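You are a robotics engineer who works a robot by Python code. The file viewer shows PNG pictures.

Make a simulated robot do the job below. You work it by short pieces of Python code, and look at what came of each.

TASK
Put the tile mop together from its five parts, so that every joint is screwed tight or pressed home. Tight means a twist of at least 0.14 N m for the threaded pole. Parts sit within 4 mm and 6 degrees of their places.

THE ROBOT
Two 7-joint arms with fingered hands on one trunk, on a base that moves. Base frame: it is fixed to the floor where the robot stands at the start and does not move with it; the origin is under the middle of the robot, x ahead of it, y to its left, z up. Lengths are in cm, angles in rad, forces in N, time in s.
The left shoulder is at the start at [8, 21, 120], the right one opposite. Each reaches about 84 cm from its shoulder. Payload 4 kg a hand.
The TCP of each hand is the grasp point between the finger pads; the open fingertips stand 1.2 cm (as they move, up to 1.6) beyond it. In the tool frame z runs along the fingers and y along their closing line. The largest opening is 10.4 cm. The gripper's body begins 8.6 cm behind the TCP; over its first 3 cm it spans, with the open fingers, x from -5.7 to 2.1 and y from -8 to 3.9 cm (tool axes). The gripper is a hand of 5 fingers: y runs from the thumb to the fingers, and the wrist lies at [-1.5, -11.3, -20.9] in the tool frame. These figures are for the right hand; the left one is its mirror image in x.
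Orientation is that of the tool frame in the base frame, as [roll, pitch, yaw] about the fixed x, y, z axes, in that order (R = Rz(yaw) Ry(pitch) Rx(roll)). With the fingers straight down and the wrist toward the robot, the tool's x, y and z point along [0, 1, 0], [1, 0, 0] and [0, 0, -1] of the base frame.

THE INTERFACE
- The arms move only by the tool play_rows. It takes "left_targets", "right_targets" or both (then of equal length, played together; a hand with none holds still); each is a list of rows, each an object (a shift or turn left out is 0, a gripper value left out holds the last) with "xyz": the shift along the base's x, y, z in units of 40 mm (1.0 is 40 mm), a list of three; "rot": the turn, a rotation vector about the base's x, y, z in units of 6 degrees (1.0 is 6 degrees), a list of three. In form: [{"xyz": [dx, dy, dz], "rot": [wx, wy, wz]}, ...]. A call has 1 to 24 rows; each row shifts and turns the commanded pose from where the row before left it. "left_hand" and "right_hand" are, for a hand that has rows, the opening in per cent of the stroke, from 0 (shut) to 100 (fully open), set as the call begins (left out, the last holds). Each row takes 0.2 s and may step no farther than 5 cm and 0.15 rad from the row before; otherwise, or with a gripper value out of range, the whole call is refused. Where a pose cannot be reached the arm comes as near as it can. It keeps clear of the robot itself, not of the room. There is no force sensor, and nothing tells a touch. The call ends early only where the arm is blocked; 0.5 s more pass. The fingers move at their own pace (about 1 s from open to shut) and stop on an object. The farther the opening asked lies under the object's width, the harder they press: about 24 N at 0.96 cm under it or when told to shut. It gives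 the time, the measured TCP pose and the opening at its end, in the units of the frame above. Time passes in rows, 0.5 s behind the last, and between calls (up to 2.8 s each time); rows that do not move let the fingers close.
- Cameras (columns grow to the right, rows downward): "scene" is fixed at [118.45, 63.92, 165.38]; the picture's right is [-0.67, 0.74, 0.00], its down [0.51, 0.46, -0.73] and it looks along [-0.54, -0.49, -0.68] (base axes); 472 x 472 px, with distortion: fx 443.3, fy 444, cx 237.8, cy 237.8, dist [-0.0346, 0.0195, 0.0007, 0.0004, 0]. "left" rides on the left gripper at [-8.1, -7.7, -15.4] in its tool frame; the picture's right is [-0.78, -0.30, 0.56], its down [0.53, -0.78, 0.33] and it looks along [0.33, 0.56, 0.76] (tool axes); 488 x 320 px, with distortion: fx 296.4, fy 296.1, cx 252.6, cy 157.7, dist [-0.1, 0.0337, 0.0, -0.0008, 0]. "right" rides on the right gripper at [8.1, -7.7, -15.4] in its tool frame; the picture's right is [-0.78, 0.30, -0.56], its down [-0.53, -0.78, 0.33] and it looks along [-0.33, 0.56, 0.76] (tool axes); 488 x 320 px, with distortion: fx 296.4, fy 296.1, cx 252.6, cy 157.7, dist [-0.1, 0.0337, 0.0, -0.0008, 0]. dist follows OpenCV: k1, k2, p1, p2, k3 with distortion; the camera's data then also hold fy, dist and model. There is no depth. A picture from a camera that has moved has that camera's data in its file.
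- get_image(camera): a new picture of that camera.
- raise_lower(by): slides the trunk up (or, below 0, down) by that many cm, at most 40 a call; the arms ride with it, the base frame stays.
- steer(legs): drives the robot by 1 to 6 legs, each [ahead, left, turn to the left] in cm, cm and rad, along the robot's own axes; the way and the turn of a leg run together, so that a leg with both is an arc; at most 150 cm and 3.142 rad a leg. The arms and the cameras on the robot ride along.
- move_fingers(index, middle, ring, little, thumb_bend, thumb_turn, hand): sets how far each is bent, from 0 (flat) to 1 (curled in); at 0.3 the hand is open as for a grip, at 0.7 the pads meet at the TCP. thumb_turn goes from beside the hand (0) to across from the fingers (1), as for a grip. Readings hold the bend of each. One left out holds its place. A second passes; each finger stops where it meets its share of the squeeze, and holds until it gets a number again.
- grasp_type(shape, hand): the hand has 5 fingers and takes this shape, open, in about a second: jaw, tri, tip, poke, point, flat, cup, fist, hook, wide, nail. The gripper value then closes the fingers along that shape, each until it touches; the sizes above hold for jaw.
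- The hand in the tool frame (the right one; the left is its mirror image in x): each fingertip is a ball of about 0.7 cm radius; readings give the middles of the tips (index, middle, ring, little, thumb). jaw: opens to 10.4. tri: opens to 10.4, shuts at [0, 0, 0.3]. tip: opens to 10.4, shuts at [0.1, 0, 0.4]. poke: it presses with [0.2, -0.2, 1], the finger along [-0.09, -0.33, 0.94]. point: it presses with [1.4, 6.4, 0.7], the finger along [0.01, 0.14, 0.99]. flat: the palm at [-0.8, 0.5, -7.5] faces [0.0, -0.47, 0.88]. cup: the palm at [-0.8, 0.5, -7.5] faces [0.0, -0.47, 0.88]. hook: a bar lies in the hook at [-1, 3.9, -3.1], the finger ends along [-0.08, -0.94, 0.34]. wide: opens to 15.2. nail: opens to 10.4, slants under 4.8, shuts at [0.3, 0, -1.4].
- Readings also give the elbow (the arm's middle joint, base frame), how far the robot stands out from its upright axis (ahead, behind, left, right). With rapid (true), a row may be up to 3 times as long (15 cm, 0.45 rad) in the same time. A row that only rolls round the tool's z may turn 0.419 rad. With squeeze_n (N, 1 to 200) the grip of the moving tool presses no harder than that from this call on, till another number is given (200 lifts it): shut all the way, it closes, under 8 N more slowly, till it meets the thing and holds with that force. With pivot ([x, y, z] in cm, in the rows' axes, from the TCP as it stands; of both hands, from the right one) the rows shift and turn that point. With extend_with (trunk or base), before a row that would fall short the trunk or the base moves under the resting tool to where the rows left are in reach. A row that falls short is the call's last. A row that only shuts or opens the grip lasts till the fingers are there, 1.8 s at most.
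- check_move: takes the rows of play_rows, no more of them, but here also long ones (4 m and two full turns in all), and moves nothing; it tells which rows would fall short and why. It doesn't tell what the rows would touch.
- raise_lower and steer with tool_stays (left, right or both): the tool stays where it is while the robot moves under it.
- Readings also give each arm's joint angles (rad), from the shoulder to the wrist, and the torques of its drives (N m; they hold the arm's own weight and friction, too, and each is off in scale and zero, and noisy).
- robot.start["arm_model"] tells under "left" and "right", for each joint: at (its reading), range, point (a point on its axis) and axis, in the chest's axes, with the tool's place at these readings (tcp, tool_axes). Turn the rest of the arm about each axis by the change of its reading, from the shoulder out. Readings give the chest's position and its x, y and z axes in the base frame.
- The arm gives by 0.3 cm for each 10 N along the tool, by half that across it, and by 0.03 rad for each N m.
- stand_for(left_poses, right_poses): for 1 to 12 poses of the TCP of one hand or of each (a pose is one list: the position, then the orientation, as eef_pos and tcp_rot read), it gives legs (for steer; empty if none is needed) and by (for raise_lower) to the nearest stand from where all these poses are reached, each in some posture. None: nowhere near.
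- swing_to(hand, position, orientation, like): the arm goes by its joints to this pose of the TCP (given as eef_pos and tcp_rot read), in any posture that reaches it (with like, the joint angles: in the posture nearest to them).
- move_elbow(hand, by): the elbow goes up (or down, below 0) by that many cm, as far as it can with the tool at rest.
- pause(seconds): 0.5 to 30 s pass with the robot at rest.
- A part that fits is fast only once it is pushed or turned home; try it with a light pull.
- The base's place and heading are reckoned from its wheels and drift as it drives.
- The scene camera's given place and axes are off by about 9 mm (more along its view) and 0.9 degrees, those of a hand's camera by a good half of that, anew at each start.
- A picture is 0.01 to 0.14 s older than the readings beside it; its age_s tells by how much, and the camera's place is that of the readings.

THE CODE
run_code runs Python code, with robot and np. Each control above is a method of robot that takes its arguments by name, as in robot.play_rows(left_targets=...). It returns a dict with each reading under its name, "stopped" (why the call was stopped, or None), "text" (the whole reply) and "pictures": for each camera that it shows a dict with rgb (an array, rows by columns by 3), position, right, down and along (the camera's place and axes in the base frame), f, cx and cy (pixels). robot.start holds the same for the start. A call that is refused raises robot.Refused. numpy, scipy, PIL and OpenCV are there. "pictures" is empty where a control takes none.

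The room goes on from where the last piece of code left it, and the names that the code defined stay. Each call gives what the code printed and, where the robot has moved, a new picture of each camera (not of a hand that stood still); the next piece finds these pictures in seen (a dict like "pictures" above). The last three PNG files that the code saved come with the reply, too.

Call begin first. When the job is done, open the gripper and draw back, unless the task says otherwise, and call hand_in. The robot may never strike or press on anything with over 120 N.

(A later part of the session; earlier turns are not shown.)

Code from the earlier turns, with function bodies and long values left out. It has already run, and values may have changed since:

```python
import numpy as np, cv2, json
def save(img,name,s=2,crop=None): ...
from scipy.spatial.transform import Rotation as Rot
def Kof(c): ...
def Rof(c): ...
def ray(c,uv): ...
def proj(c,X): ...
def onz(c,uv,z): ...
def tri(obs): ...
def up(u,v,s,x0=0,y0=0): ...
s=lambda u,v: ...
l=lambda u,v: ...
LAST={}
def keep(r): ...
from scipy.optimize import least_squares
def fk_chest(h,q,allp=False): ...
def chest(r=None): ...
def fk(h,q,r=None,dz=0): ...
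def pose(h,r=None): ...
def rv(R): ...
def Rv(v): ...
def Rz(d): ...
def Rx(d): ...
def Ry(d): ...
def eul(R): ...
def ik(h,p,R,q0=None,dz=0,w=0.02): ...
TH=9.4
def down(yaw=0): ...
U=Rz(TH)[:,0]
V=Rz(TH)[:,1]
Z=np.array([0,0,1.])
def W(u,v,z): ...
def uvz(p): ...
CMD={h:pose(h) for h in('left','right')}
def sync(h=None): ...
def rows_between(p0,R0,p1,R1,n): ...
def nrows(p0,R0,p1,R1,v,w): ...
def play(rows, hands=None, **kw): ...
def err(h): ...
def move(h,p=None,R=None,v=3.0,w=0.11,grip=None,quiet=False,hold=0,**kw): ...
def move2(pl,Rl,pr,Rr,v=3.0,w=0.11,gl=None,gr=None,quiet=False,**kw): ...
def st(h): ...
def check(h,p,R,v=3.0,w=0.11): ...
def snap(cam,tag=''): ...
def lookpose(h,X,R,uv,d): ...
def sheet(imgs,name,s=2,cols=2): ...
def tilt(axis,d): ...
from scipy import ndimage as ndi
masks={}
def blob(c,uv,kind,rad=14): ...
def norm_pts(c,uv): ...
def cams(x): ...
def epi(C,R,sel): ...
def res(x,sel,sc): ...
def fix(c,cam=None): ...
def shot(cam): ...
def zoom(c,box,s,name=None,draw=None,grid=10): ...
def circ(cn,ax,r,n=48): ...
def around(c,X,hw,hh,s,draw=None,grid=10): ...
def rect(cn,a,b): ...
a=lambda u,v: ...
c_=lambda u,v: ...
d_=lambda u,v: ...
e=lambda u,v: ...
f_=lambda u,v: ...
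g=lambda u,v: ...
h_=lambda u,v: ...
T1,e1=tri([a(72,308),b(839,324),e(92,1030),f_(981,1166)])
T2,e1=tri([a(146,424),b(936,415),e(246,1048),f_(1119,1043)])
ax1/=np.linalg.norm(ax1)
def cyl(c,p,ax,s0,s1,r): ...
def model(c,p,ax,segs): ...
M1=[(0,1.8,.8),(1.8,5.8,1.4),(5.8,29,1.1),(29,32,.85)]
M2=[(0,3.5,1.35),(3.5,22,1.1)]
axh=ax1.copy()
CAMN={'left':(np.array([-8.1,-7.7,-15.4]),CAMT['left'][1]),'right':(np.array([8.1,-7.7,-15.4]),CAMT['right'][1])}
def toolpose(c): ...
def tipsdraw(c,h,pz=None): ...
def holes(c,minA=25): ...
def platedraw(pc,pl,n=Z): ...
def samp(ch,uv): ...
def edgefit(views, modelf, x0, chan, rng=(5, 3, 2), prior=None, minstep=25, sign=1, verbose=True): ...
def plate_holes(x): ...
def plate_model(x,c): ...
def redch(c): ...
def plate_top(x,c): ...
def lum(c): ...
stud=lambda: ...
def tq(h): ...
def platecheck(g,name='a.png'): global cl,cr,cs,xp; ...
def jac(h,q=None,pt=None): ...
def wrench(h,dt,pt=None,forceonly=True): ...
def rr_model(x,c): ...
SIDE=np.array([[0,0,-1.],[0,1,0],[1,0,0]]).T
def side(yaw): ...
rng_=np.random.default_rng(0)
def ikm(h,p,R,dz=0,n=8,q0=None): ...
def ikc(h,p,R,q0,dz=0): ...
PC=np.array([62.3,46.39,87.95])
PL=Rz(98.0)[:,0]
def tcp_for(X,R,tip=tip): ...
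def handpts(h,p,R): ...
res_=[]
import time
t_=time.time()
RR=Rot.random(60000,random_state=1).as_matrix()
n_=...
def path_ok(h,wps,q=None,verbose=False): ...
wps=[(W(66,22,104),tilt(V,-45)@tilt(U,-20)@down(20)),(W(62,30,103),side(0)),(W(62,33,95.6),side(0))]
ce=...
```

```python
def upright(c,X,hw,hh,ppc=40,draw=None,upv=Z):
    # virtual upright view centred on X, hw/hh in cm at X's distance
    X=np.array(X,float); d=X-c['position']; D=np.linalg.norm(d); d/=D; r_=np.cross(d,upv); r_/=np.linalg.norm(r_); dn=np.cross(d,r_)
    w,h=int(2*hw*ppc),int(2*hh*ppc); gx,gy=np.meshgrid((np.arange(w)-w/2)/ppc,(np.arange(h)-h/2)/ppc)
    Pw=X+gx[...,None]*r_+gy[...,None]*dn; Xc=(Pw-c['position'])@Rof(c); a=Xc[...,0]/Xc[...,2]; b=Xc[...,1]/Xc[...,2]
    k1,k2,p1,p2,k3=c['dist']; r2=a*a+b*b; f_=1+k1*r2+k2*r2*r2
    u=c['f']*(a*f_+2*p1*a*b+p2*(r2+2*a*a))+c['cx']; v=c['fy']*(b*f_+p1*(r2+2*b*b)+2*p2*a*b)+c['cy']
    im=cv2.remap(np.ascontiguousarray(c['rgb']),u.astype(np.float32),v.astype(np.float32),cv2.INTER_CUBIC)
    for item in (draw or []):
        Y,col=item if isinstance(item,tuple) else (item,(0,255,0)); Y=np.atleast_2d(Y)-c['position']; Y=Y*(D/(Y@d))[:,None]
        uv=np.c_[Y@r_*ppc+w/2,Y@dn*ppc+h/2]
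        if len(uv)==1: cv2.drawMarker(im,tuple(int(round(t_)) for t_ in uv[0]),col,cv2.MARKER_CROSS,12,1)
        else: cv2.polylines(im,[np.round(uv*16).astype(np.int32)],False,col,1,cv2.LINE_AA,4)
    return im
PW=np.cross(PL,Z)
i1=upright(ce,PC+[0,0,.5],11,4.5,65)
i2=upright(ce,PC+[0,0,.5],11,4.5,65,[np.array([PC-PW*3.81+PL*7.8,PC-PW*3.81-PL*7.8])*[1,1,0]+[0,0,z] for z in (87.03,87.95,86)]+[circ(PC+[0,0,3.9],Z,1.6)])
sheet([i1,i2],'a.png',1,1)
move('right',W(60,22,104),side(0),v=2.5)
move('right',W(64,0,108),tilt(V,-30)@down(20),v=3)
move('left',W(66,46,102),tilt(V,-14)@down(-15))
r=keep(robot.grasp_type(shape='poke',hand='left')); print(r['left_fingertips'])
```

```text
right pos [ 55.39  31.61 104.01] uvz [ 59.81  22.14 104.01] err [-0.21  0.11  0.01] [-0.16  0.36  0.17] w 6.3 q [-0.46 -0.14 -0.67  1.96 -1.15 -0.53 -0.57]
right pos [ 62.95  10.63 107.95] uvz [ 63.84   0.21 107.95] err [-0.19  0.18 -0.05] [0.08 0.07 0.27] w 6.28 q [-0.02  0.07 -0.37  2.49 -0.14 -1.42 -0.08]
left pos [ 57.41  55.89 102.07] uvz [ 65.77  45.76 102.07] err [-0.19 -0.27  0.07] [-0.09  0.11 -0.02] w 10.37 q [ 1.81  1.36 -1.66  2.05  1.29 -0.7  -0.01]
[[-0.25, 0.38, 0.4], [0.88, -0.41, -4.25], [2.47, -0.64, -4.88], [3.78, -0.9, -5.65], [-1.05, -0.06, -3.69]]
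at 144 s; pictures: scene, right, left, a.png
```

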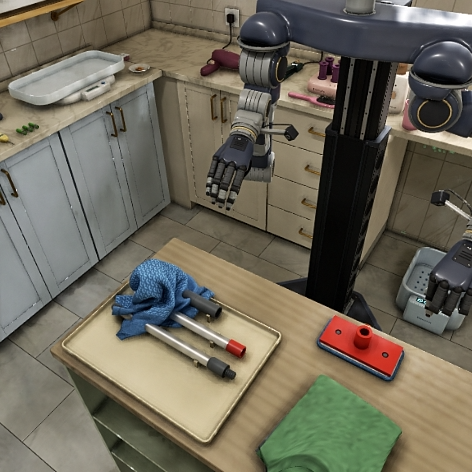

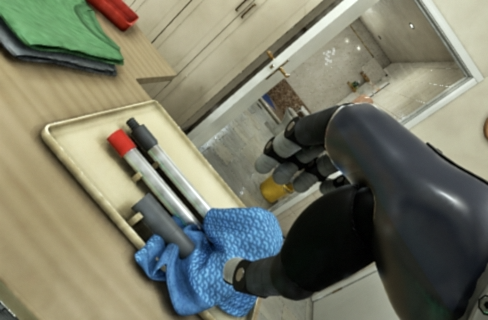

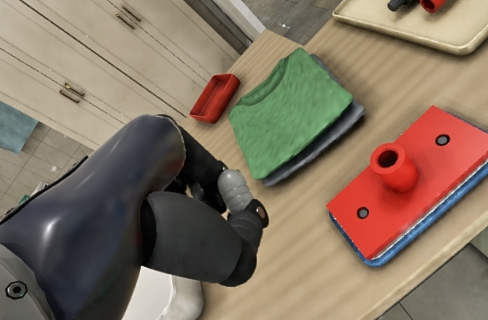

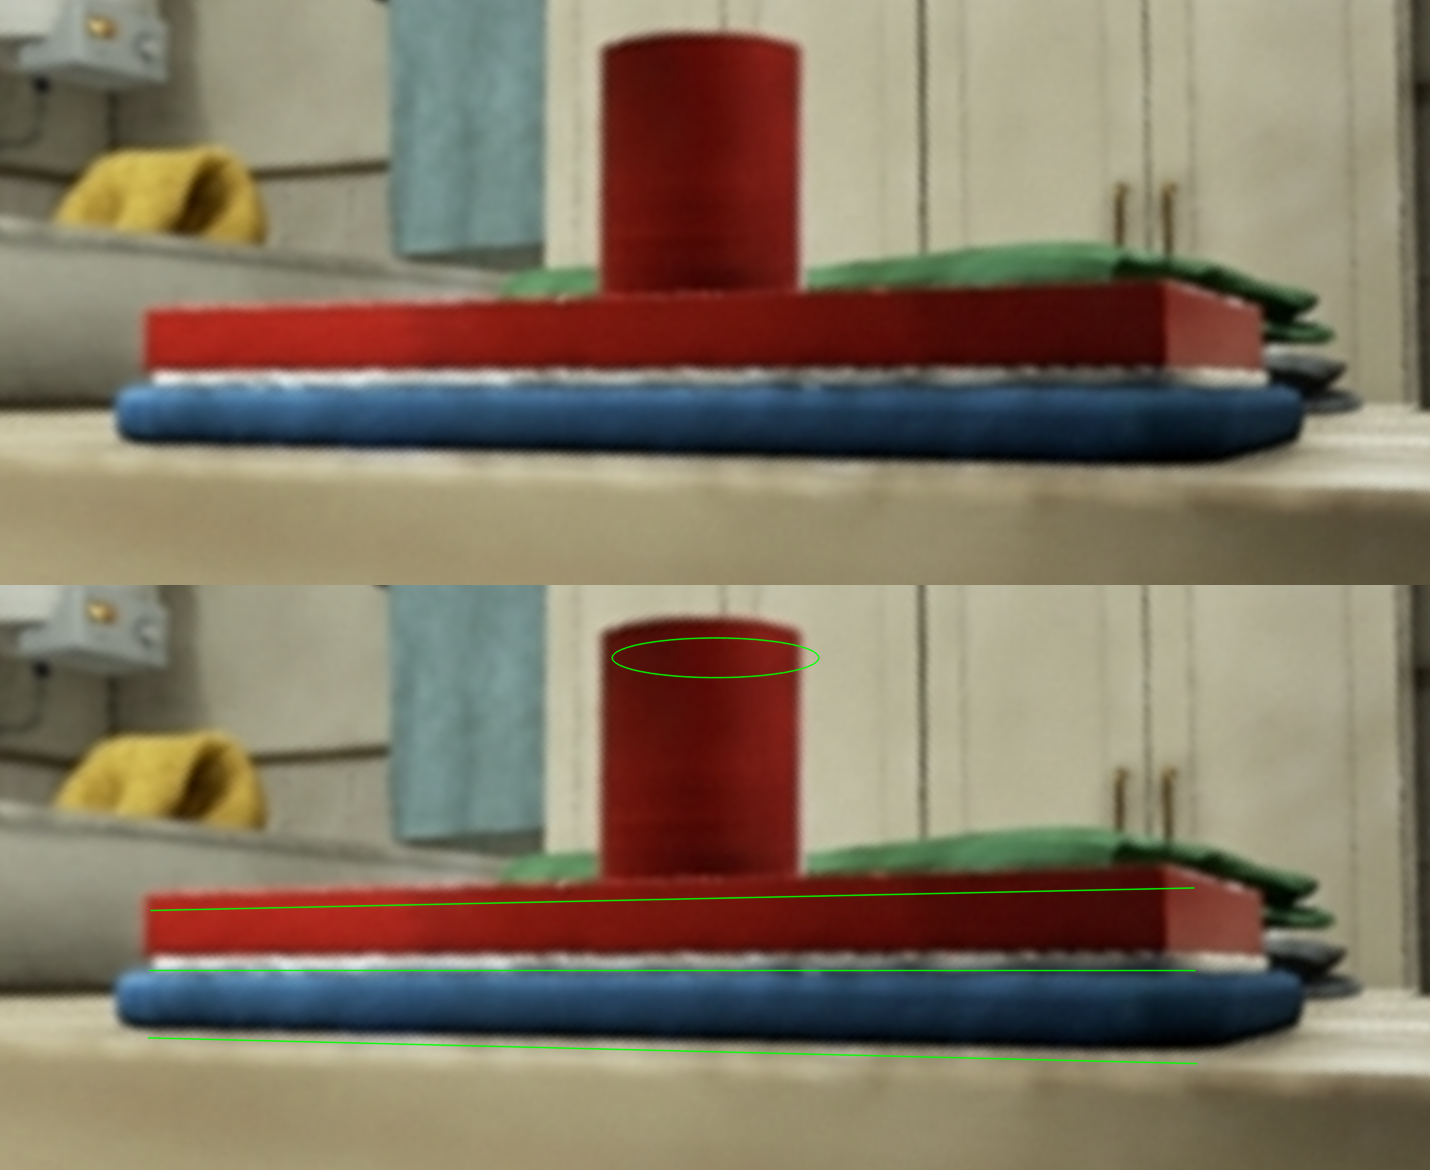

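```python
RKL=CMD['left'][1]; tipL=np.array([-.22,.25,.35])
Xl=PC+[0,.1,0]+3.9*PL
move('left',tcp_for(Xl+[0,0,6],RKL,tipL),RKL,v=1.5)
move('left',tcp_for(Xl+[0,0,0.7],RKL,tipL),RKL,v=1.5,hold=1); t0=tq('left')
for k in range(10):
    move('left',CMD['left'][0]+[0,0,-0.35],v=.2,hold=1,quiet=True)
    Fz=wrench('left',tq('left')-t0); p,R=pose('left'); tp=p+R@LAST['left_fingertips'][0]
    print(k,'F',Fz,'err',err('left')[0],'tipz',round(tp[2]-.7,2),LAST['left_fingertips'][0])
    if Fz[2]<-32 or LAST['stopped']: break
c1=shot('left')
move('left',CMD['left'][0]+[0,0,3],v=.6,quiet=True)
move('left',CMD['left'][0]+[0,0,9],v=2)
r=keep(robot.grasp_type(shape='jaw',hand='left'))
c2=shot('left'); cs=shot('scene')
sheet([around(c1,PC,100,90,4),around(c2,PC,100,90,4)],'a.png',1)
```

```text
left pos [61.38 50.39 94.85] uvz [68.79 39.69 94.85] err [-0.07 -0.19 -0.09] [-0.08  0.22 -0.02] w 0.0 q [ 1.65  1.09 -1.8   2.01  0.79 -0.73  0.24]
left pos [61.22 50.49 89.59] uvz [68.64 39.81 89.59] err [-0.23 -0.09 -0.05] [-0.09  0.11 -0.02] w 0.0 q [ 1.69  0.99 -1.93  1.91  0.68 -0.61  0.2 ]
0 F [-0.84 -0.22  0.72] err [-0.03 -0.22 -0.01] tipz 88.25 [-0.33, 0.01, 0.32]
1 F [-2.61  0.09 -0.88] err [ 0.02 -0.18  0.1 ] tipz 88.0 [-0.19, -0.08, 0.32]
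2 F [-0.38 -0.86 -7.96] err [-0.01 -0.12  0.44] tipz 88.1 [-0.21, 0.07, 0.24]
3 F [ -1.67  -1.95 -12.7 ] err [ 0.02 -0.14  0.67] tipz 87.99 [-0.24, -0.1, 0.19]
4 F [ -0.41  -2.59 -19.85] err [ 0.03 -0.05  1.21] tipz 88.13 [-0.09, -0.03, 0.27]
5 F [  0.96  -3.23 -26.38] err [ 0.01 -0.07  1.58] tipz 88.15 [-0.09, -0.03, 0.27]
6 F [  3.65  -3.85 -31.78] err [-0.12 -0.2   1.8 ] tipz 88.02 [-0.09, -0.03, 0.27]
7 F [  4.25  -3.98 -36.86] err [-0.13 -0.21  2.15] tipz 88.02 [-0.09, -0.03, 0.27]
left pos [61.27 50.4  99.  ] uvz [68.68 39.72 99.  ] err [-0.18 -0.18  0.16] [-0.1  -0.01  0.03] w 0.0 q [ 1.62  1.18 -1.71  2.07  0.88 -0.8   0.28]
at 161 s; pictures: scene, left, a.png
```

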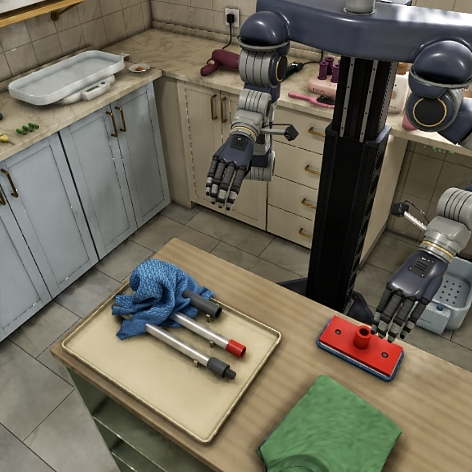

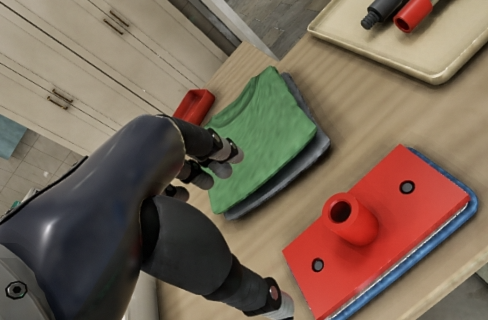

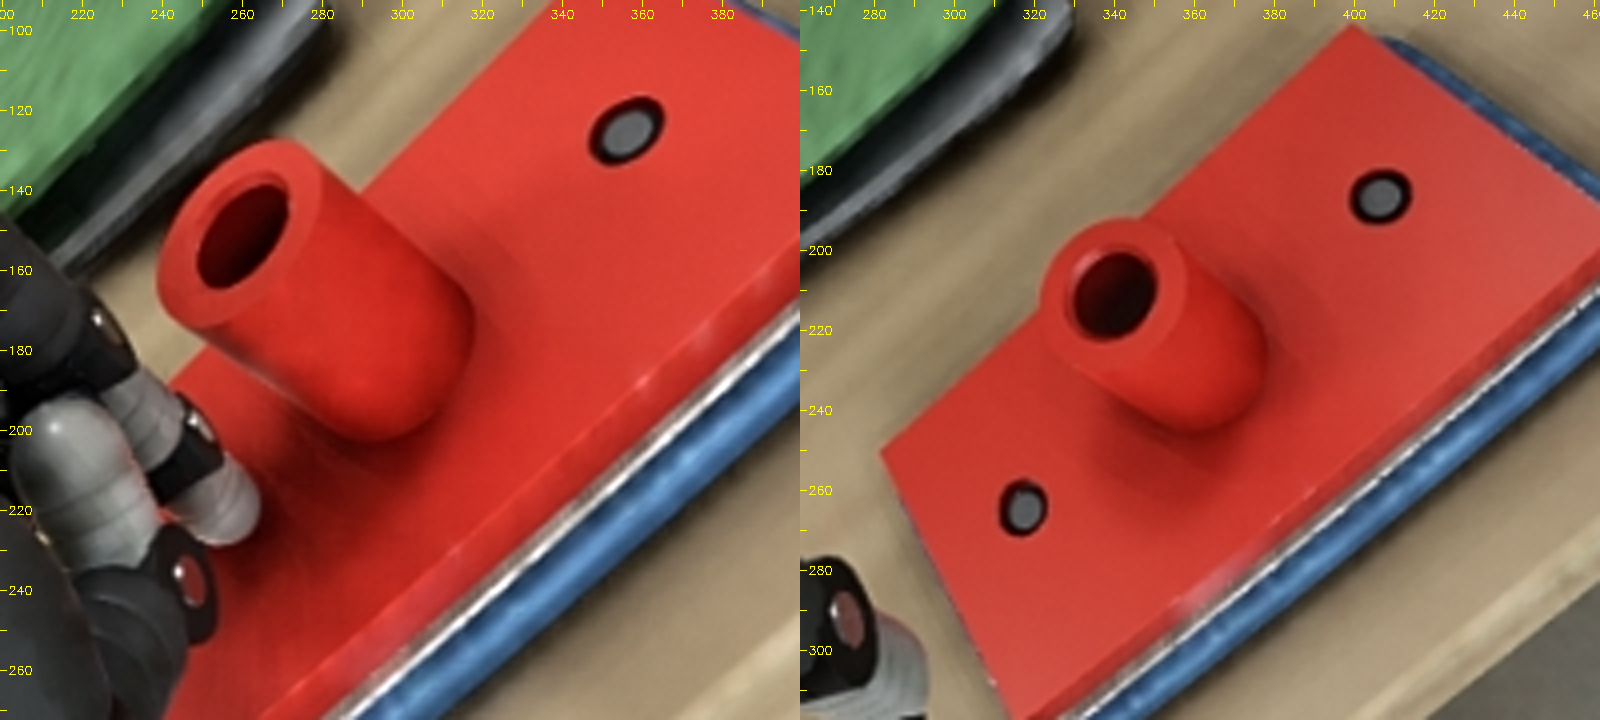

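```python
move('right',W(62,-28,108),tilt(U,20)@down(20))
move('left',W(68,30,108),down(-5))
A1=np.array([ax1[0],ax1[1],0]);A1/=np.linalg.norm(A1); yaw1=np.degrees(np.arctan2(-A1[1],-A1[0])); print(yaw1)
G1=T1+A1*14.5; G1[2]=88.3
R1=down(yaw1-90-TH)
wps=[(G1+[0,0,18]+V*5,R1),(G1+[0,0,9],R1),(G1,R1)]
path_ok('left',wps)
move('left',*wps[0],grip=45); move('left',*wps[1],v=2,hold=1)
c=shot('left'); print(LAST['left_fingertips'])
zoom(c,(200,60,488,320),4.5,'a.png',model(c,T1,ax1,M1)+model(c,T2,axh,M2)+tipsdraw(c,'left'))
```

```text
right pos [ 65.65 -17.21 107.89] uvz [ 61.96 -27.7  107.89] err [-0.09  0.29 -0.11] [-0.02  0.13  0.02] w 6.28 q [ 1.19  0.75 -0.32  1.74  1.26 -2.01 -0.33]
left pos [ 62.29  40.51 107.83] uvz [ 68.07  29.79 107.83] err [ 0.1  -0.19 -0.17] [ 0.06 -0.03  0.08] w 9.9 q [ 1.06  1.44 -1.31  2.11  1.08 -1.46  0.9 ]
99.10235935169163
 wp [ 89.59   7.63 106.3 ] [-0.    1.49 -1.28  0.88  0.83 -1.31  0.87] 0.0 elb [ 60.34  32.69 121.65] wr [ 78.25   9.2  127.22]
 wp [89.59  2.63 97.3 ] [-0.19  1.32 -1.2   0.69  0.63 -1.17  0.91] 0.0 elb [ 59.18  27.38 116.49] wr [ 78.25   4.2  118.22]
 wp [89.59  2.63 88.3 ] [-0.26  1.17 -1.14  0.53  0.51 -0.98  0.93] 0.0 elb [ 57.39  25.62 112.41] wr [ 78.25   4.2  109.22]
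left pos [ 87.24  21.92 106.47] uvz [ 89.65   7.38 106.47] err [ 0.1  -0.24  0.17] [-0.13  0.07 -0.21] w 4.67 q [ 0.01  1.54 -1.39  0.9   0.93 -1.28  0.92]
left pos [87.92 17.04 97.35] uvz [89.52  2.45 97.35] err [-0.04 -0.19  0.05] [-0.11 -0.05 -0.21] w 4.67 q [-0.16  1.39 -1.45  0.72  0.82 -1.12  1.  ]
[[-0.55, 2.97, 0.44], [1.05, 3.06, 0.36], [2.82, 3.11, 0.1], [4.18, 3.29, -1.15], [-0.03, -3.13, 0.27]]
at 171 s; pictures: scene, right, left, a.png
```

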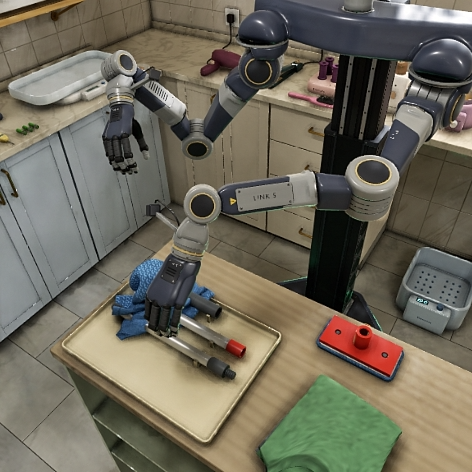

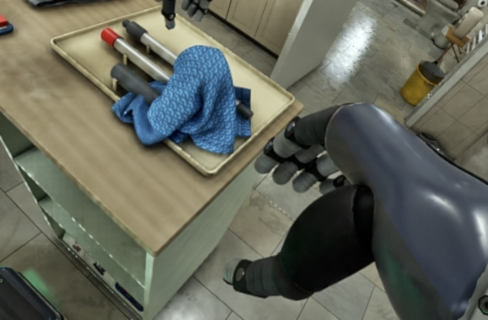

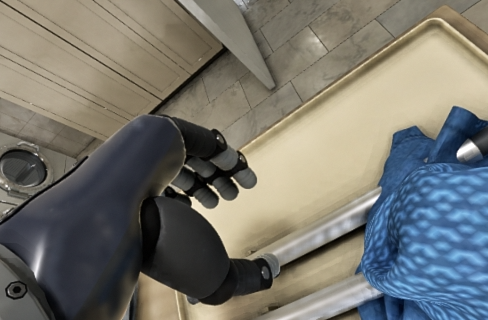

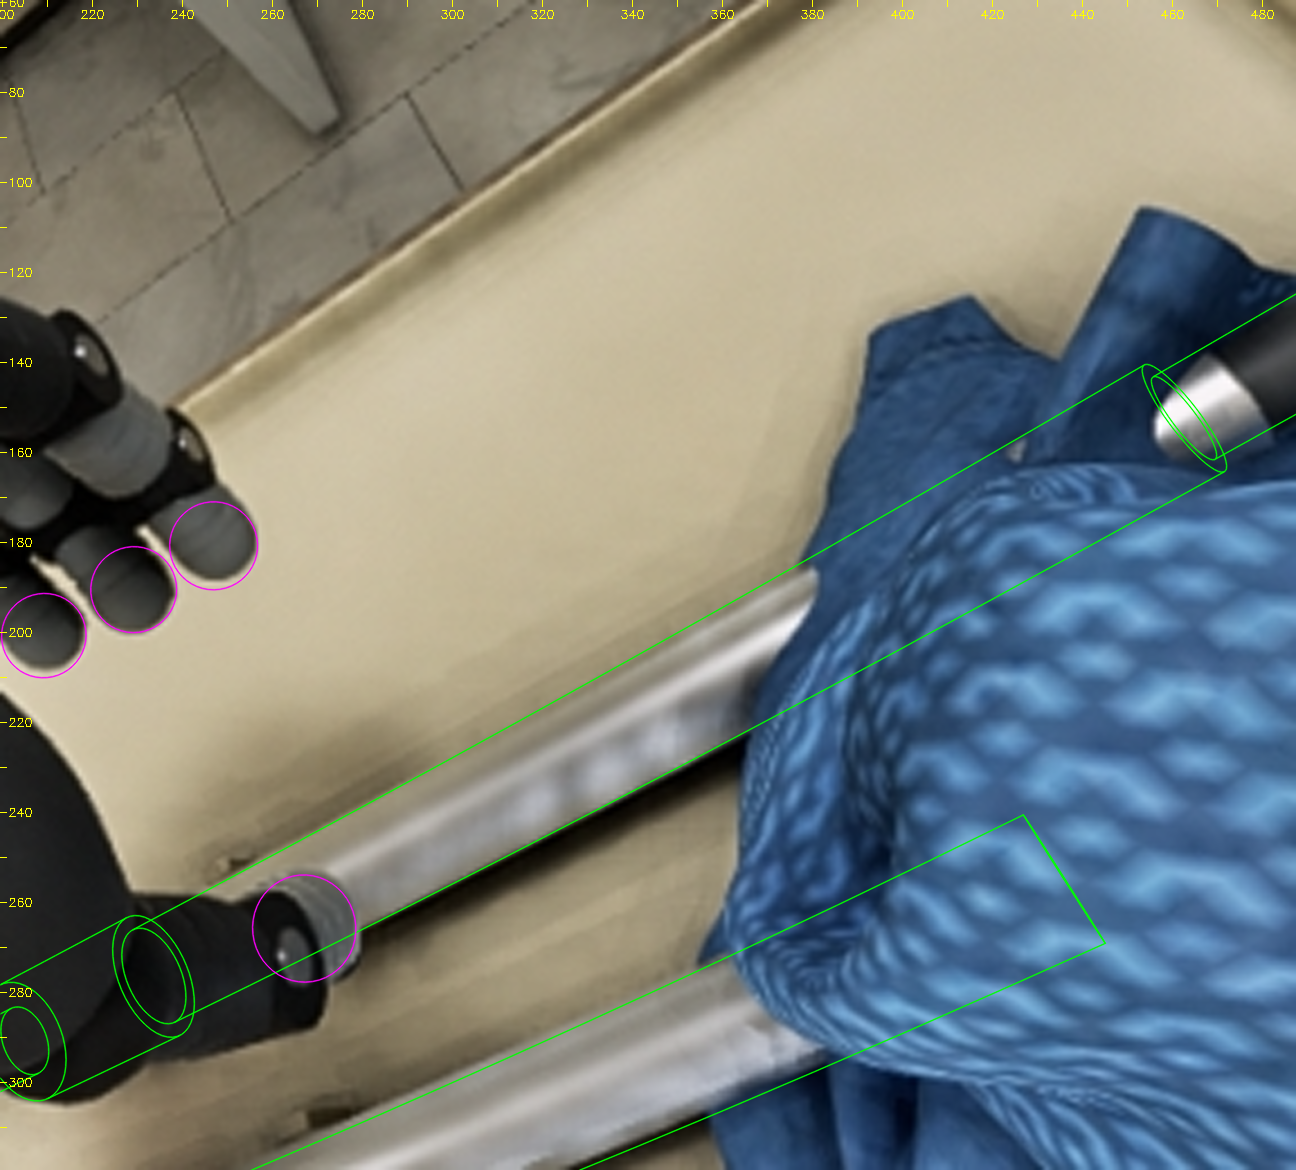

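```python
M1=[(0,1.8,.8),(1.8,5.8,1.33),(5.8,29.7,1.02),(29.7,32.7,.82)]
move('left',G1+[0,0,3.5],R1,v=1.5,grip=38,hold=1); t0=tq('left')
c0=shot('left')
move('left',G1+[0,0,-.1],R1,v=.8,hold=1); print('F',wrench('left',tq('left')-t0),LAST['left_fingertips'])
c1=shot('left')
sheet([zoom(c,(140,60,488,320),2.3,None,model(c,T1,ax1,M1)+model(c,T2,axh,M2)+tipsdraw(c,'left')) for c in(c0,c1)],'a.png',1)
```

```text
left pos [88.02 17.   91.9 ] uvz [89.61  2.4  91.9 ] err [ 0.06 -0.23  0.1 ] [-0.13  0.07 -0.21] w 4.11 q [-0.2   1.3  -1.45  0.63  0.77 -1.02  1.02]
left pos [87.94 17.   88.33] uvz [89.54  2.41 88.33] err [-0.02 -0.23  0.13] [-0.11 -0.05 -0.21] w 4.11 q [-0.23  1.26 -1.49  0.55  0.78 -0.93  1.03]
F [ 1.01 -0.26 -1.97] [[-0.55, 2.74, 0.4], [1.11, 2.7, 0.41], [2.8, 2.69, 0.15], [4.44, 2.9, -1.23], [0.03, -2.85, 0.29]]
at 174 s; pictures: scene, left, a.png
```

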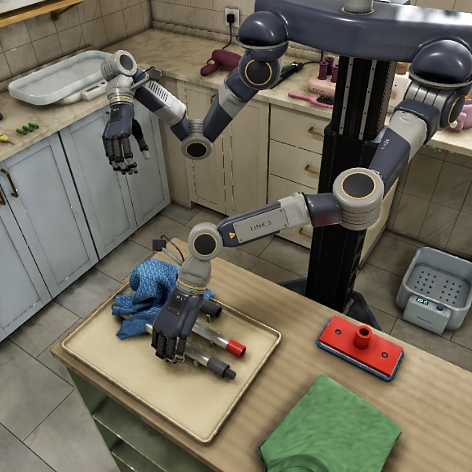

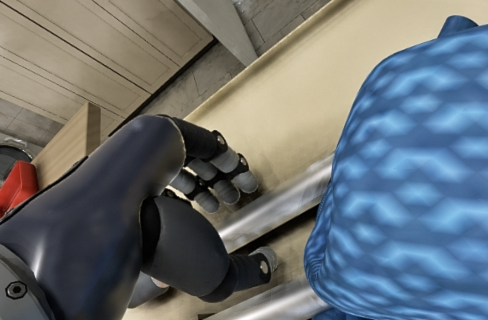

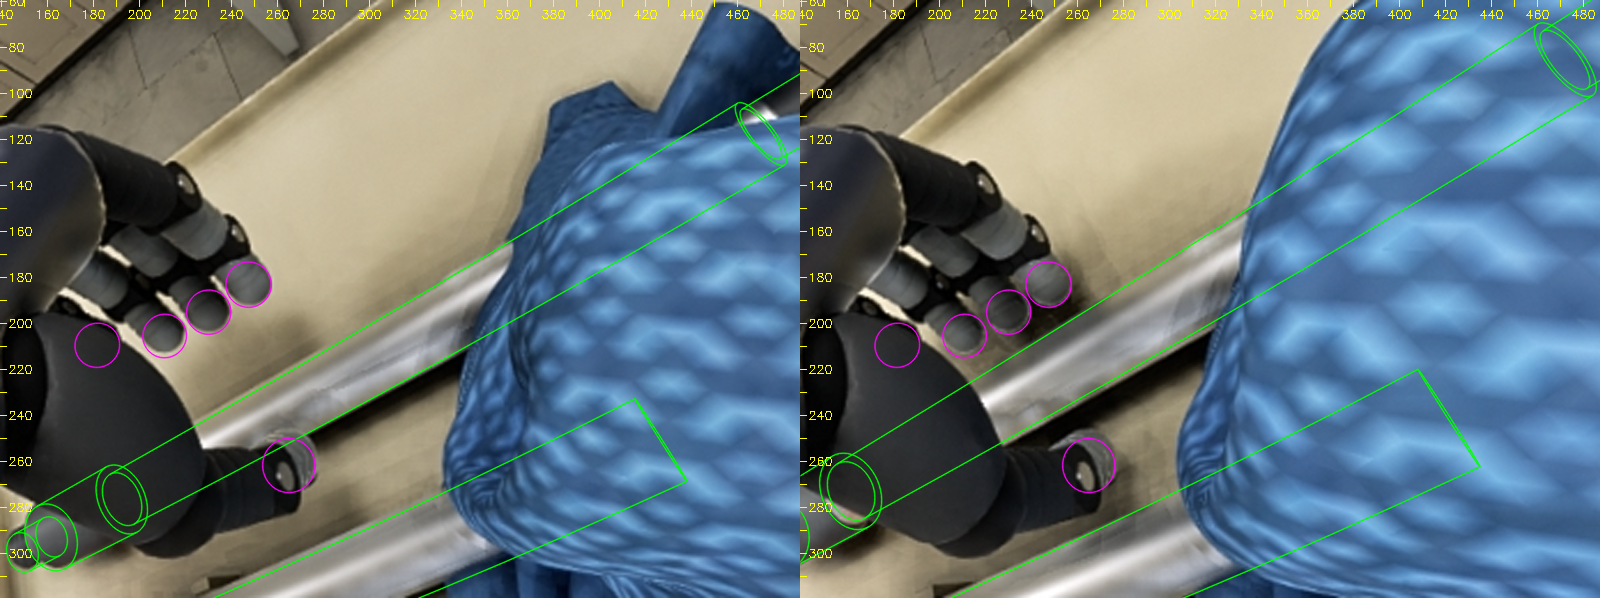

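```python
s_0=shot('scene')
r=move('left',grip=0,hold=5,squeeze_n=200); print(r['left_fingertips']); t0=tq('left')
c0=shot('left')
move('left',CMD['left'][0]+[0,0,.8]-A1*1,v=.4,quiet=True)
move('left',CMD['left'][0]+[0,0,.5]-A1*2,v=.6,hold=1); print('F',wrench('left',tq('left')-t0),LAST['left_fingertips'])
c1=shot('left'); s_1=shot('scene'); cr=shot('right')
sheet([zoom(c,(140,60,488,320),2.3,None,model(c,T1,ax1,M1)+tipsdraw(c,'left')) for c in(c0,c1)]+[zoom(c,(90,240,290,400),4) for c in (s_0,s_1)],'a.png',1)
```

```text
left pos [87.91 17.03 88.35] uvz [89.51  2.44 88.35] err [-0.05 -0.2   0.15] [-0.06  0.02 -0.04] w 1.46 q [-0.23  1.26 -1.49  0.55  0.78 -0.94  1.04]
[[-0.58, 1.27, 0.39], [1.05, 1.36, 0.38], [2.69, 1.45, 0.03], [4.25, 1.07, -1.19], [0.0, -1.75, 0.23]]
left pos [87.43 19.9  89.55] uvz [89.51  5.35 89.55] err [-0.06 -0.29  0.05] [-0.06  0.02  0.08] w 1.44 q [-0.11  1.26 -1.5   0.7   0.75 -0.98  1.04]
F [ 0.24 -0.6  -0.73] [[-0.58, 1.27, 0.39], [1.09, 1.27, 0.44], [2.76, 1.37, 0.03], [4.2, 1.02, -1.3], [-0.12, -1.6, 0.21]]
at 178 s; pictures: scene, left, a.png
```

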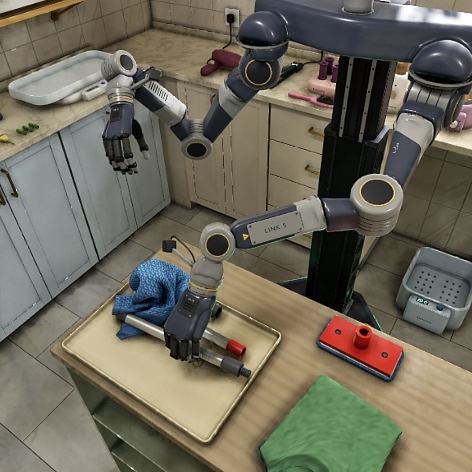

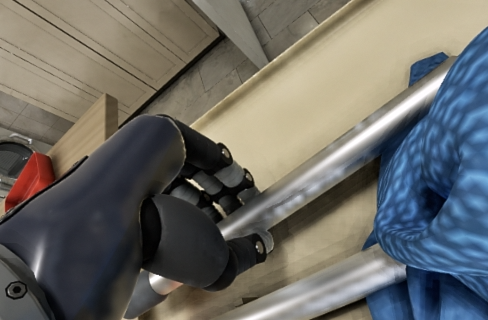

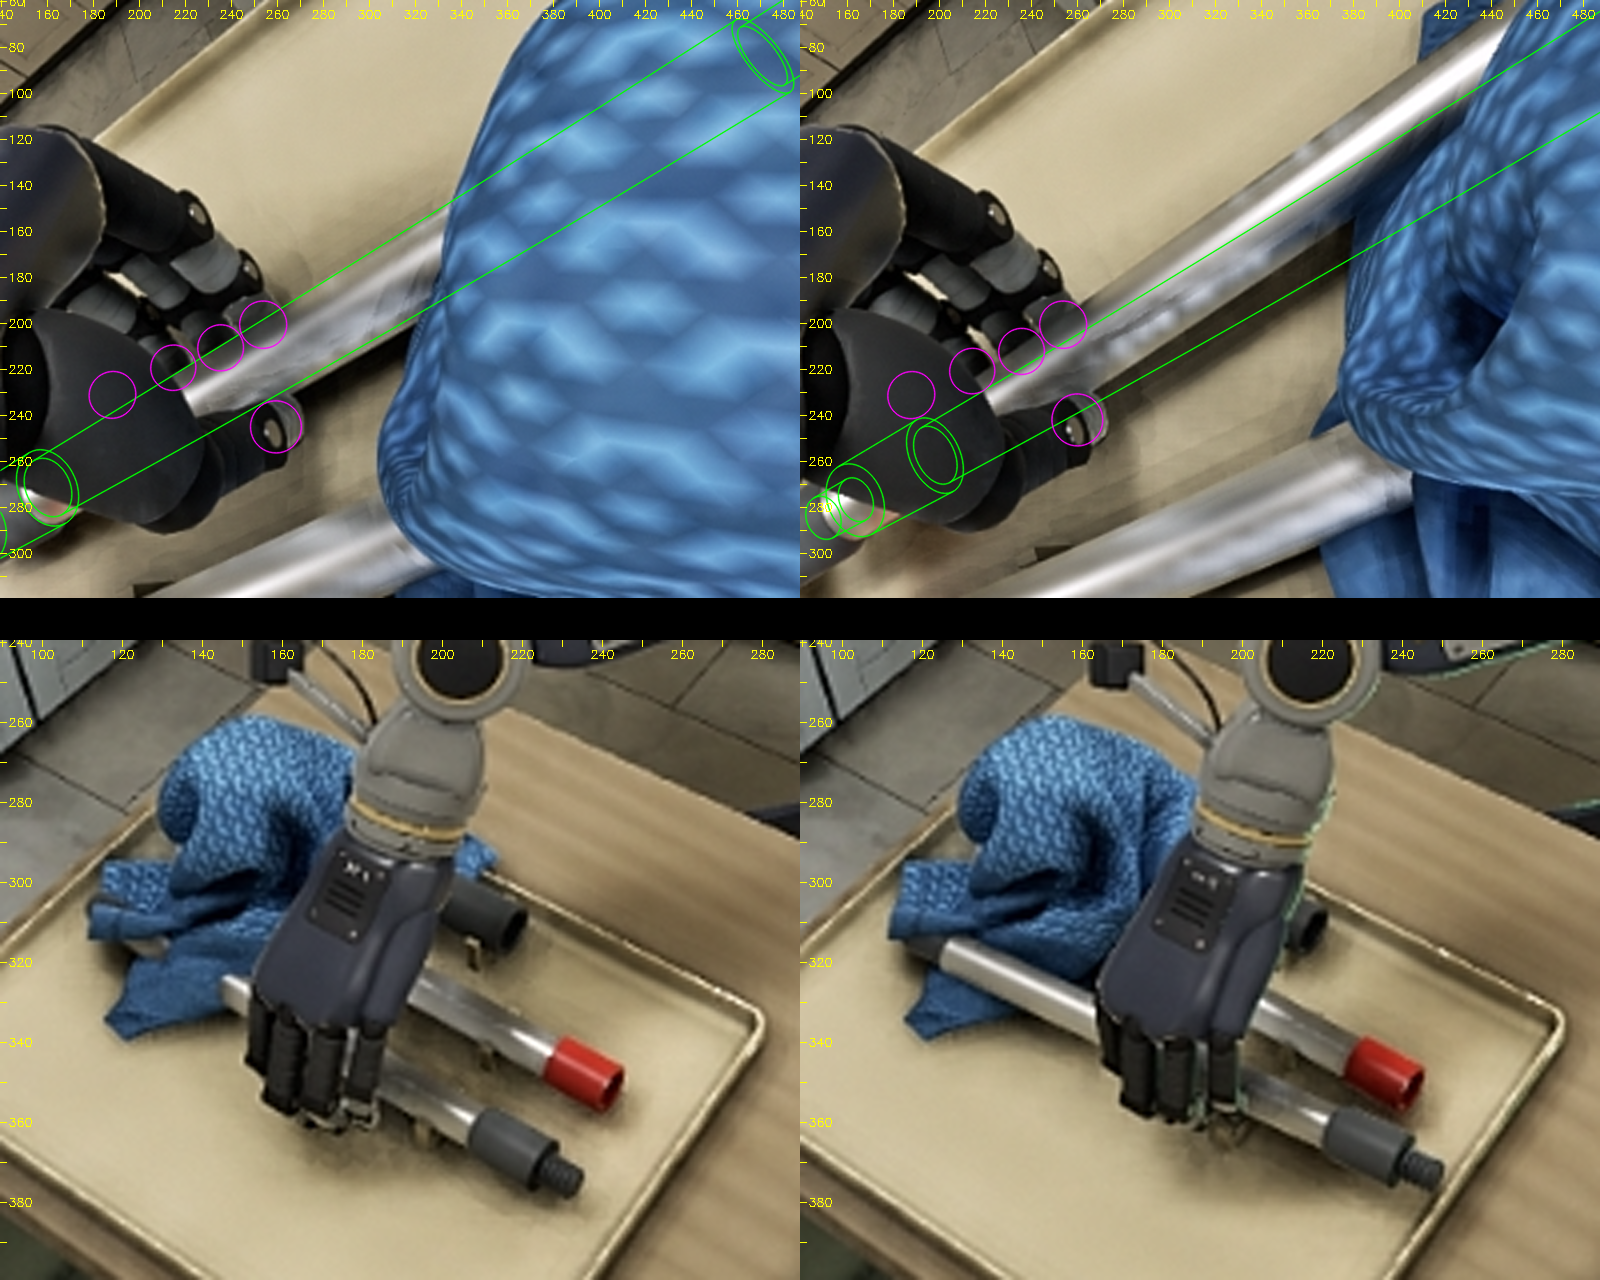

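```python
move('left',CMD['left'][0]+[0,0,3]-A1*6,v=1,quiet=True)
move('left',CMD['left'][0]+[0,0,4]-A1*6,v=1.5,quiet=True)
move('left',W(82,24,112),v=2); c0=shot('left'); print(LAST['left_fingertips'])
wps=[(W(74,33,116),side(-50))]
if path_ok('left',wps):
    move('left',*wps[0],v=1.5,w=.08,hold=1)
c1=shot('left'); print(LAST['left_fingertips'])
sheet([c0['rgb'],c1['rgb']],'a.png',1.6)
```

```text
left pos [ 76.91  36.62 112.03] uvz [ 81.86  23.57 112.03] err [-0.07 -0.45  0.03] [-0.06  0.02  0.13] w 1.32 q [ 0.6   1.58 -1.3   1.52  1.06 -1.43  0.89]
[[-0.53, 1.33, 0.41], [1.09, 1.27, 0.44], [2.76, 1.37, 0.03], [4.24, 0.97, -1.19], [0.01, -1.5, 0.28]]
 wp [ 74.  33. 116.] [ 0.99  0.1  -0.54  2.11  0.97 -0.86  0.88] 0.0 elb [30.53 32.51 95.41] wr [ 51.86  41.73 114.49]
left pos [ 67.38  44.27 115.92] uvz [ 73.71  32.67 115.92] err [-0.24 -0.37 -0.08] [ 0.22 -0.01 -0.14] w 1.32 q [ 1.7   0.31 -1.38  2.13  0.93 -0.67  1.11]
[[-0.53, 1.33, 0.41], [1.09, 1.27, 0.44], [2.76, 1.37, 0.03], [4.24, 0.97, -1.19], [0.01, -1.5, 0.28]]
at 190 s; pictures: scene, left, a.png
```

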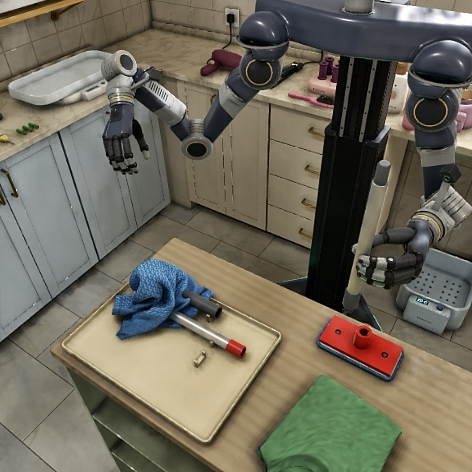

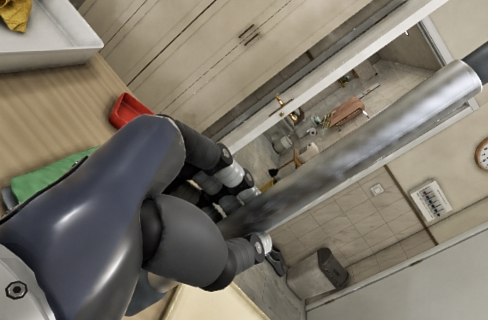

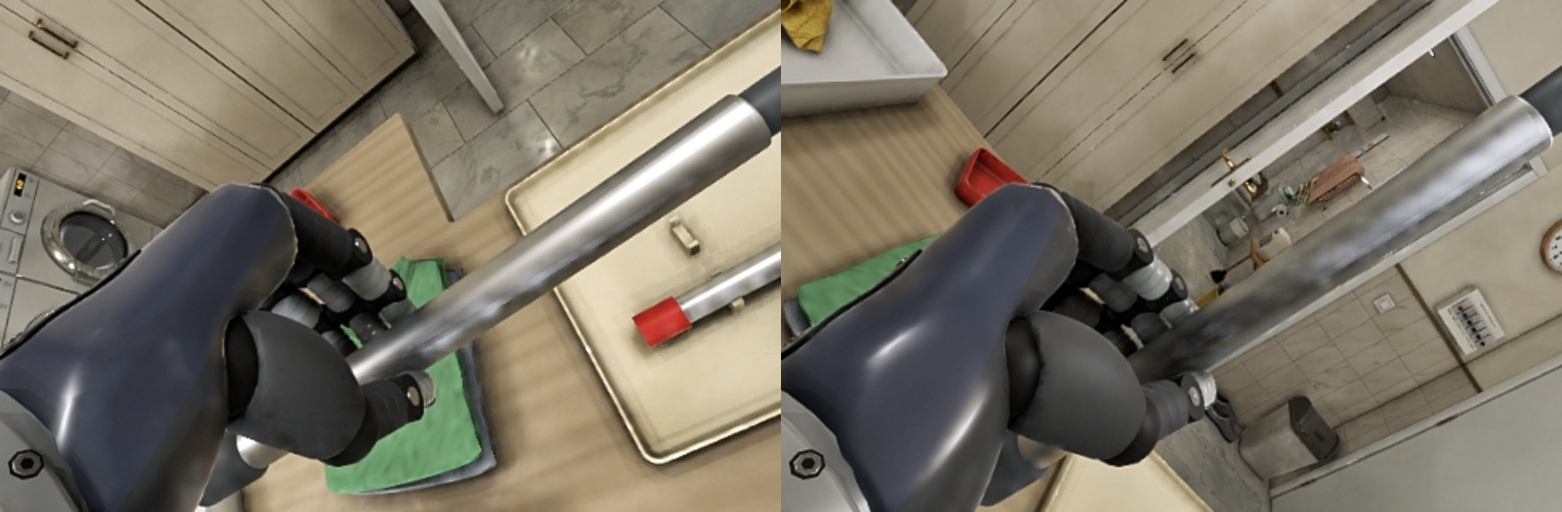

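```python
PC=np.array([62.27,46.47,88.05])
RH=Rz(60)@tilt(V,-20)@down(0)
Xh=PC-6.6*PL
move('right',W(64,-5,108),down(30))
keep(robot.grasp_type(shape='poke',hand='right'))
wps=[(tcp_for(Xh+[0,0,10],RH)-V*8,RH),(tcp_for(Xh+[0,0,3],RH)-V*1,RH),(tcp_for(Xh+[0,0,.8],RH),RH)]
if path_ok('right',wps):
    for p,R in wps: move('right',p,R,v=2)
cr=shot('right'); cs=shot('scene'); cl=shot('left')
sheet([upright(cr,PC+[0,0,9],12,12,35,platedraw(PC,PL)),upright(cs,PC+[0,0,20],12,20,21,platedraw(PC,PL))],'a.png',1)
```

```text
right pos [ 63.81   5.64 107.96] uvz [ 63.87  -4.86 107.96] err [-0.15  0.12 -0.04] [-0.07 -0.1   0.15] w 6.28 q [ 0.86  0.97 -0.96  2.18  1.01 -1.77  0.34]
 wp [68.79 20.54 98.96] [ 0.44  0.91 -1.39  1.73  0.8  -0.83  0.14] 0.0 elb [ 50.98 -22.64 106.33] wr [ 61.18   4.36 114.73]
 wp [68.79 27.54 91.96] [ 0.16  0.74 -1.28  1.48  0.6  -0.7   0.13] 0.0 elb [ 49.83 -15.99 102.54] wr [ 61.18  11.36 107.73]
 wp [68.79 28.54 89.76] [ 0.09  0.67 -1.2   1.41  0.57 -0.67  0.06] 0.0 elb [ 48.3  -14.43 101.04] wr [ 61.18  12.36 105.53]
right pos [64.39 31.59 98.74] uvz [68.68 20.65 98.74] err [-0.12  0.09 -0.22] [-0.23 -0.04  0.11] w 0.01 q [ 0.39  0.76 -1.23  1.75  0.76 -0.94  0.01]
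right pos [63.2  38.58 91.7 ] uvz [68.65 27.74 91.7 ] err [-0.17  0.18 -0.26] [-0.33  0.    0.17] w 0.01 q [ 0.14  0.7  -1.23  1.49  0.58 -0.73  0.09]
right pos [63.13 39.61 89.49] uvz [68.75 28.77 89.49] err [-0.08  0.22 -0.27] [-0.29  0.11  0.23] w 0.01 q [ 0.1   0.68 -1.23  1.42  0.56 -0.67  0.09]
at 200 s; pictures: scene, right, a.png
```

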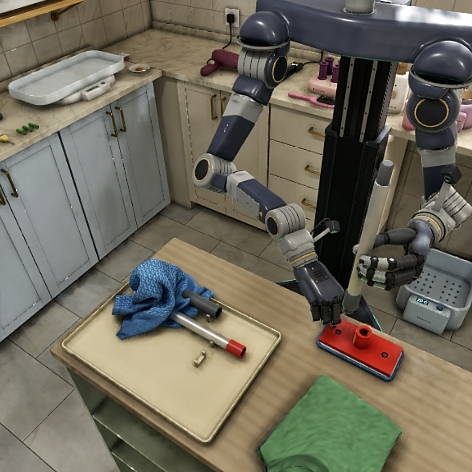

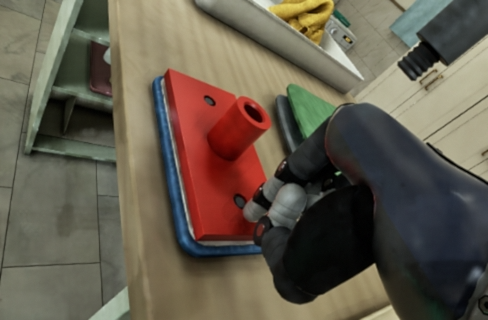

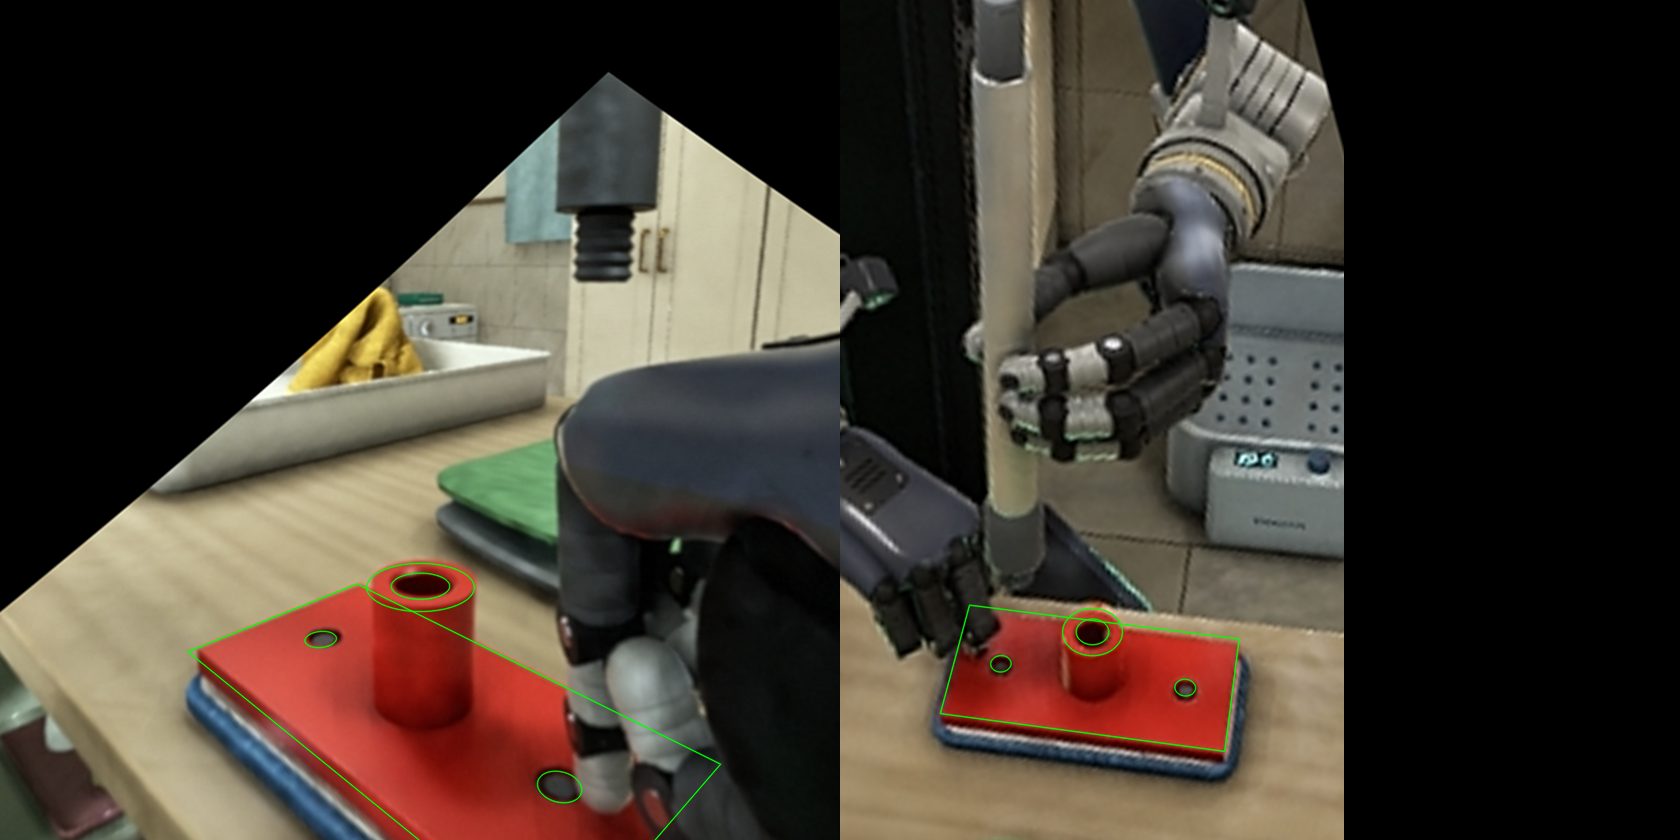

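```python
def axof(x): a=np.array([np.tan(np.radians(x[3])),np.tan(np.radians(x[4])),1.]); return a/np.linalg.norm(a)
def sil(c,p,ax,s0,s1,r,N):
    w=c['position']-p; w=w-ax*(w@ax); dd=np.linalg.norm(w); w/=dd; n=np.cross(ax,w); k=r/dd; P_=[];Q=[]
    for sg in(1,-1):
        o=w*k+sg*n*np.sqrt(1-k*k); X=p+np.outer(np.linspace(s0,s1,N),ax)+r*o; P_.append(X);Q.append(X+.05*o)
    return np.vstack(P_),np.vstack(Q)
def rim(c,p,ax,s,r,near,N=9,half=50):
    w=c['position']-p; w=w-ax*(w@ax); w/=np.linalg.norm(w); n=np.cross(ax,w); t=np.radians(np.linspace(-half,half,N)); w=w if near else -w
    X=p+ax*s+r*(np.outer(np.cos(t),w)+np.outer(np.sin(t),n)); return X,X+.05*ax
def cat(l): return np.vstack([a for a,b in l]),np.vstack([b for a,b in l])
def colfit(views,modelf,x0,rng=(5,3,2),prior=None,minstep=6,verbose=True,scale=0.5):
    x=np.array(x0,float); x0=x.copy()
    for rg in rng:
        T=[]
        for c in views:
            X,Xo=modelf(x,c); uv=proj(c,X); n=proj(c,Xo)-uv; n/=np.linalg.norm(n,axis=1,keepdims=True)+1e-9
            ts=np.arange(-rg-1,rg+1.01,.25); pp=uv[:,None,:]+ts[None,:,None]*n[:,None,:]; img=c['rgb'].astype(float)
            g=np.sqrt(sum((ndi.gaussian_filter1d(samp(img[...,j],pp),2.0,axis=1,order=1,mode='nearest')*4)**2 for j in range(3))/3)
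            gw=g*np.exp(-.5*(ts/(rg*1.2))**2)
            k=np.argmax(gw[:,4:-4],1)+4; i=np.arange(len(k)); gm=g[i,k]
            H,Wd=img.shape[:2]; ok=(gm>minstep)&(k>4)&(k<len(ts)-5)&(uv[:,0]>2)&(uv[:,1]>2)&(uv[:,0]<Wd-3)&(uv[:,1]<H-3)&((X-c['position'])@c['along']>3)
            Xc=(X-c['position'])@Rof(c); ok&=(np.abs(Xc[:,:2]/Xc[:,2:])<1.1).all(1)
            den=g[i,k-1]-2*gm+g[i,k+1]; off=np.clip(.5*(g[i,k-1]-g[i,k+1])/(den-1e-9),-1,1)
            T.append((uv+(ts[k]+.25*off)[:,None]*n,n,ok))
        def f(y):
            o=np.concatenate([(((proj(c,modelf(y,c)[0])-t)*n).sum(1))[ok] for c,(t,n,ok) in zip(views,T)])/scale
            o=np.sign(o)*np.sqrt(np.log1p(o*o))
            return o if prior is None else np.r_[o,(y-x0)/np.array(prior)]
        x=least_squares(f,x,x_scale=0.1).x
    if verbose:
        for c,(t,n,ok) in zip(views,T):
            e_=((proj(c,modelf(x,c)[0])-t)*n).sum(1)[ok]; print(c['cam'],ok.sum(),'/',len(ok),np.median(np.abs(e_)).round(2) if ok.any() else None,end='; ')
        print()
    return x
def pole1_model(x,c):
    p=x[:3];ax=axof(x)
    if c['cam']=='left': l=[sil(c,p,ax,17,29.3,1.05,30),rim(c,p,ax,29.75,1.05,True),sil(c,p,ax,30.1,31.8,.83,6)]
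    elif c['cam']=='right': l=[sil(c,p,ax,.25,1.3,.74,8),sil(c,p,ax,2.2,5.3,1.33,20),sil(c,p,ax,6.2,9,1.05,8),rim(c,p,ax,0,.68,True),rim(c,p,ax,1.8,1.33,True,half=75)]
    else: l=[sil(c,p,ax,2.2,5.3,1.33,10),sil(c,p,ax,18,29.3,1.05,25),sil(c,p,ax,30.1,32.2,.83,8),sil(c,p,ax,6.2,9,1.05,5)]
    return cat(l)
move('left',np.r_[PC[:2],110.5],side(-40),v=1.5,hold=1)
def polex(tipT,axT,h='left',pz=None):
    p,R=pz or pose(h); a=R@axT; return np.r_[p+R@tipT,np.degrees(np.arctan2(a[0],a[2])),np.degrees(np.arctan2(a[1],a[2]))]
def views3():
    global cl,cr,cs
    cl=shot('left');cr=shot('right');cs=shot('scene')
def showpole(x,segs,name='a.png',extra=[],ctr=None):
    p=x[:3];ax=axof(x); ctr=p if ctr is None else ctr
    sheet([upright(cr,ctr,6,9,45,model(cr,p,ax,segs)+extra),upright(cs,p+ax*14,8,13.5,30,model(cs,p,ax,segs)+extra),upright(cl,p+ax*22,6,12,33,model(cl,p,ax,segs))],name,1,3)
views3()
xg=polex(np.array([14.7,-.7,0]),np.array([-1,.05,0]))
x1=colfit([cl,cr,cs],pole1_model,xg,rng=(8,5,3,2),prior=[1,1,1,4,4]); print(xg,x1)
M1=[(0,1.8,.76),(1.8,5.8,1.33),(5.8,29.75,1.05),(29.75,32.7,.83)]
showpole(x1,M1,extra=platedraw(PC,PL)[:2])
```

```text
left pos [ 62.2   46.2  110.37] uvz [ 68.91  35.42 110.37] err [-0.07 -0.27 -0.13] [-0.21  0.26 -0.17] w 1.37 q [ 1.53 -0.42 -0.75  2.21  1.07 -1.01  0.36]
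left 57 / 81 0.87; right 70 / 90 0.3; scene 93 / 96 0.49; 
[61.78 45.55 95.67  1.72  2.67] [61.55 45.32 95.7   1.69  2.75]
at 202 s; pictures: scene, left, a.png
```

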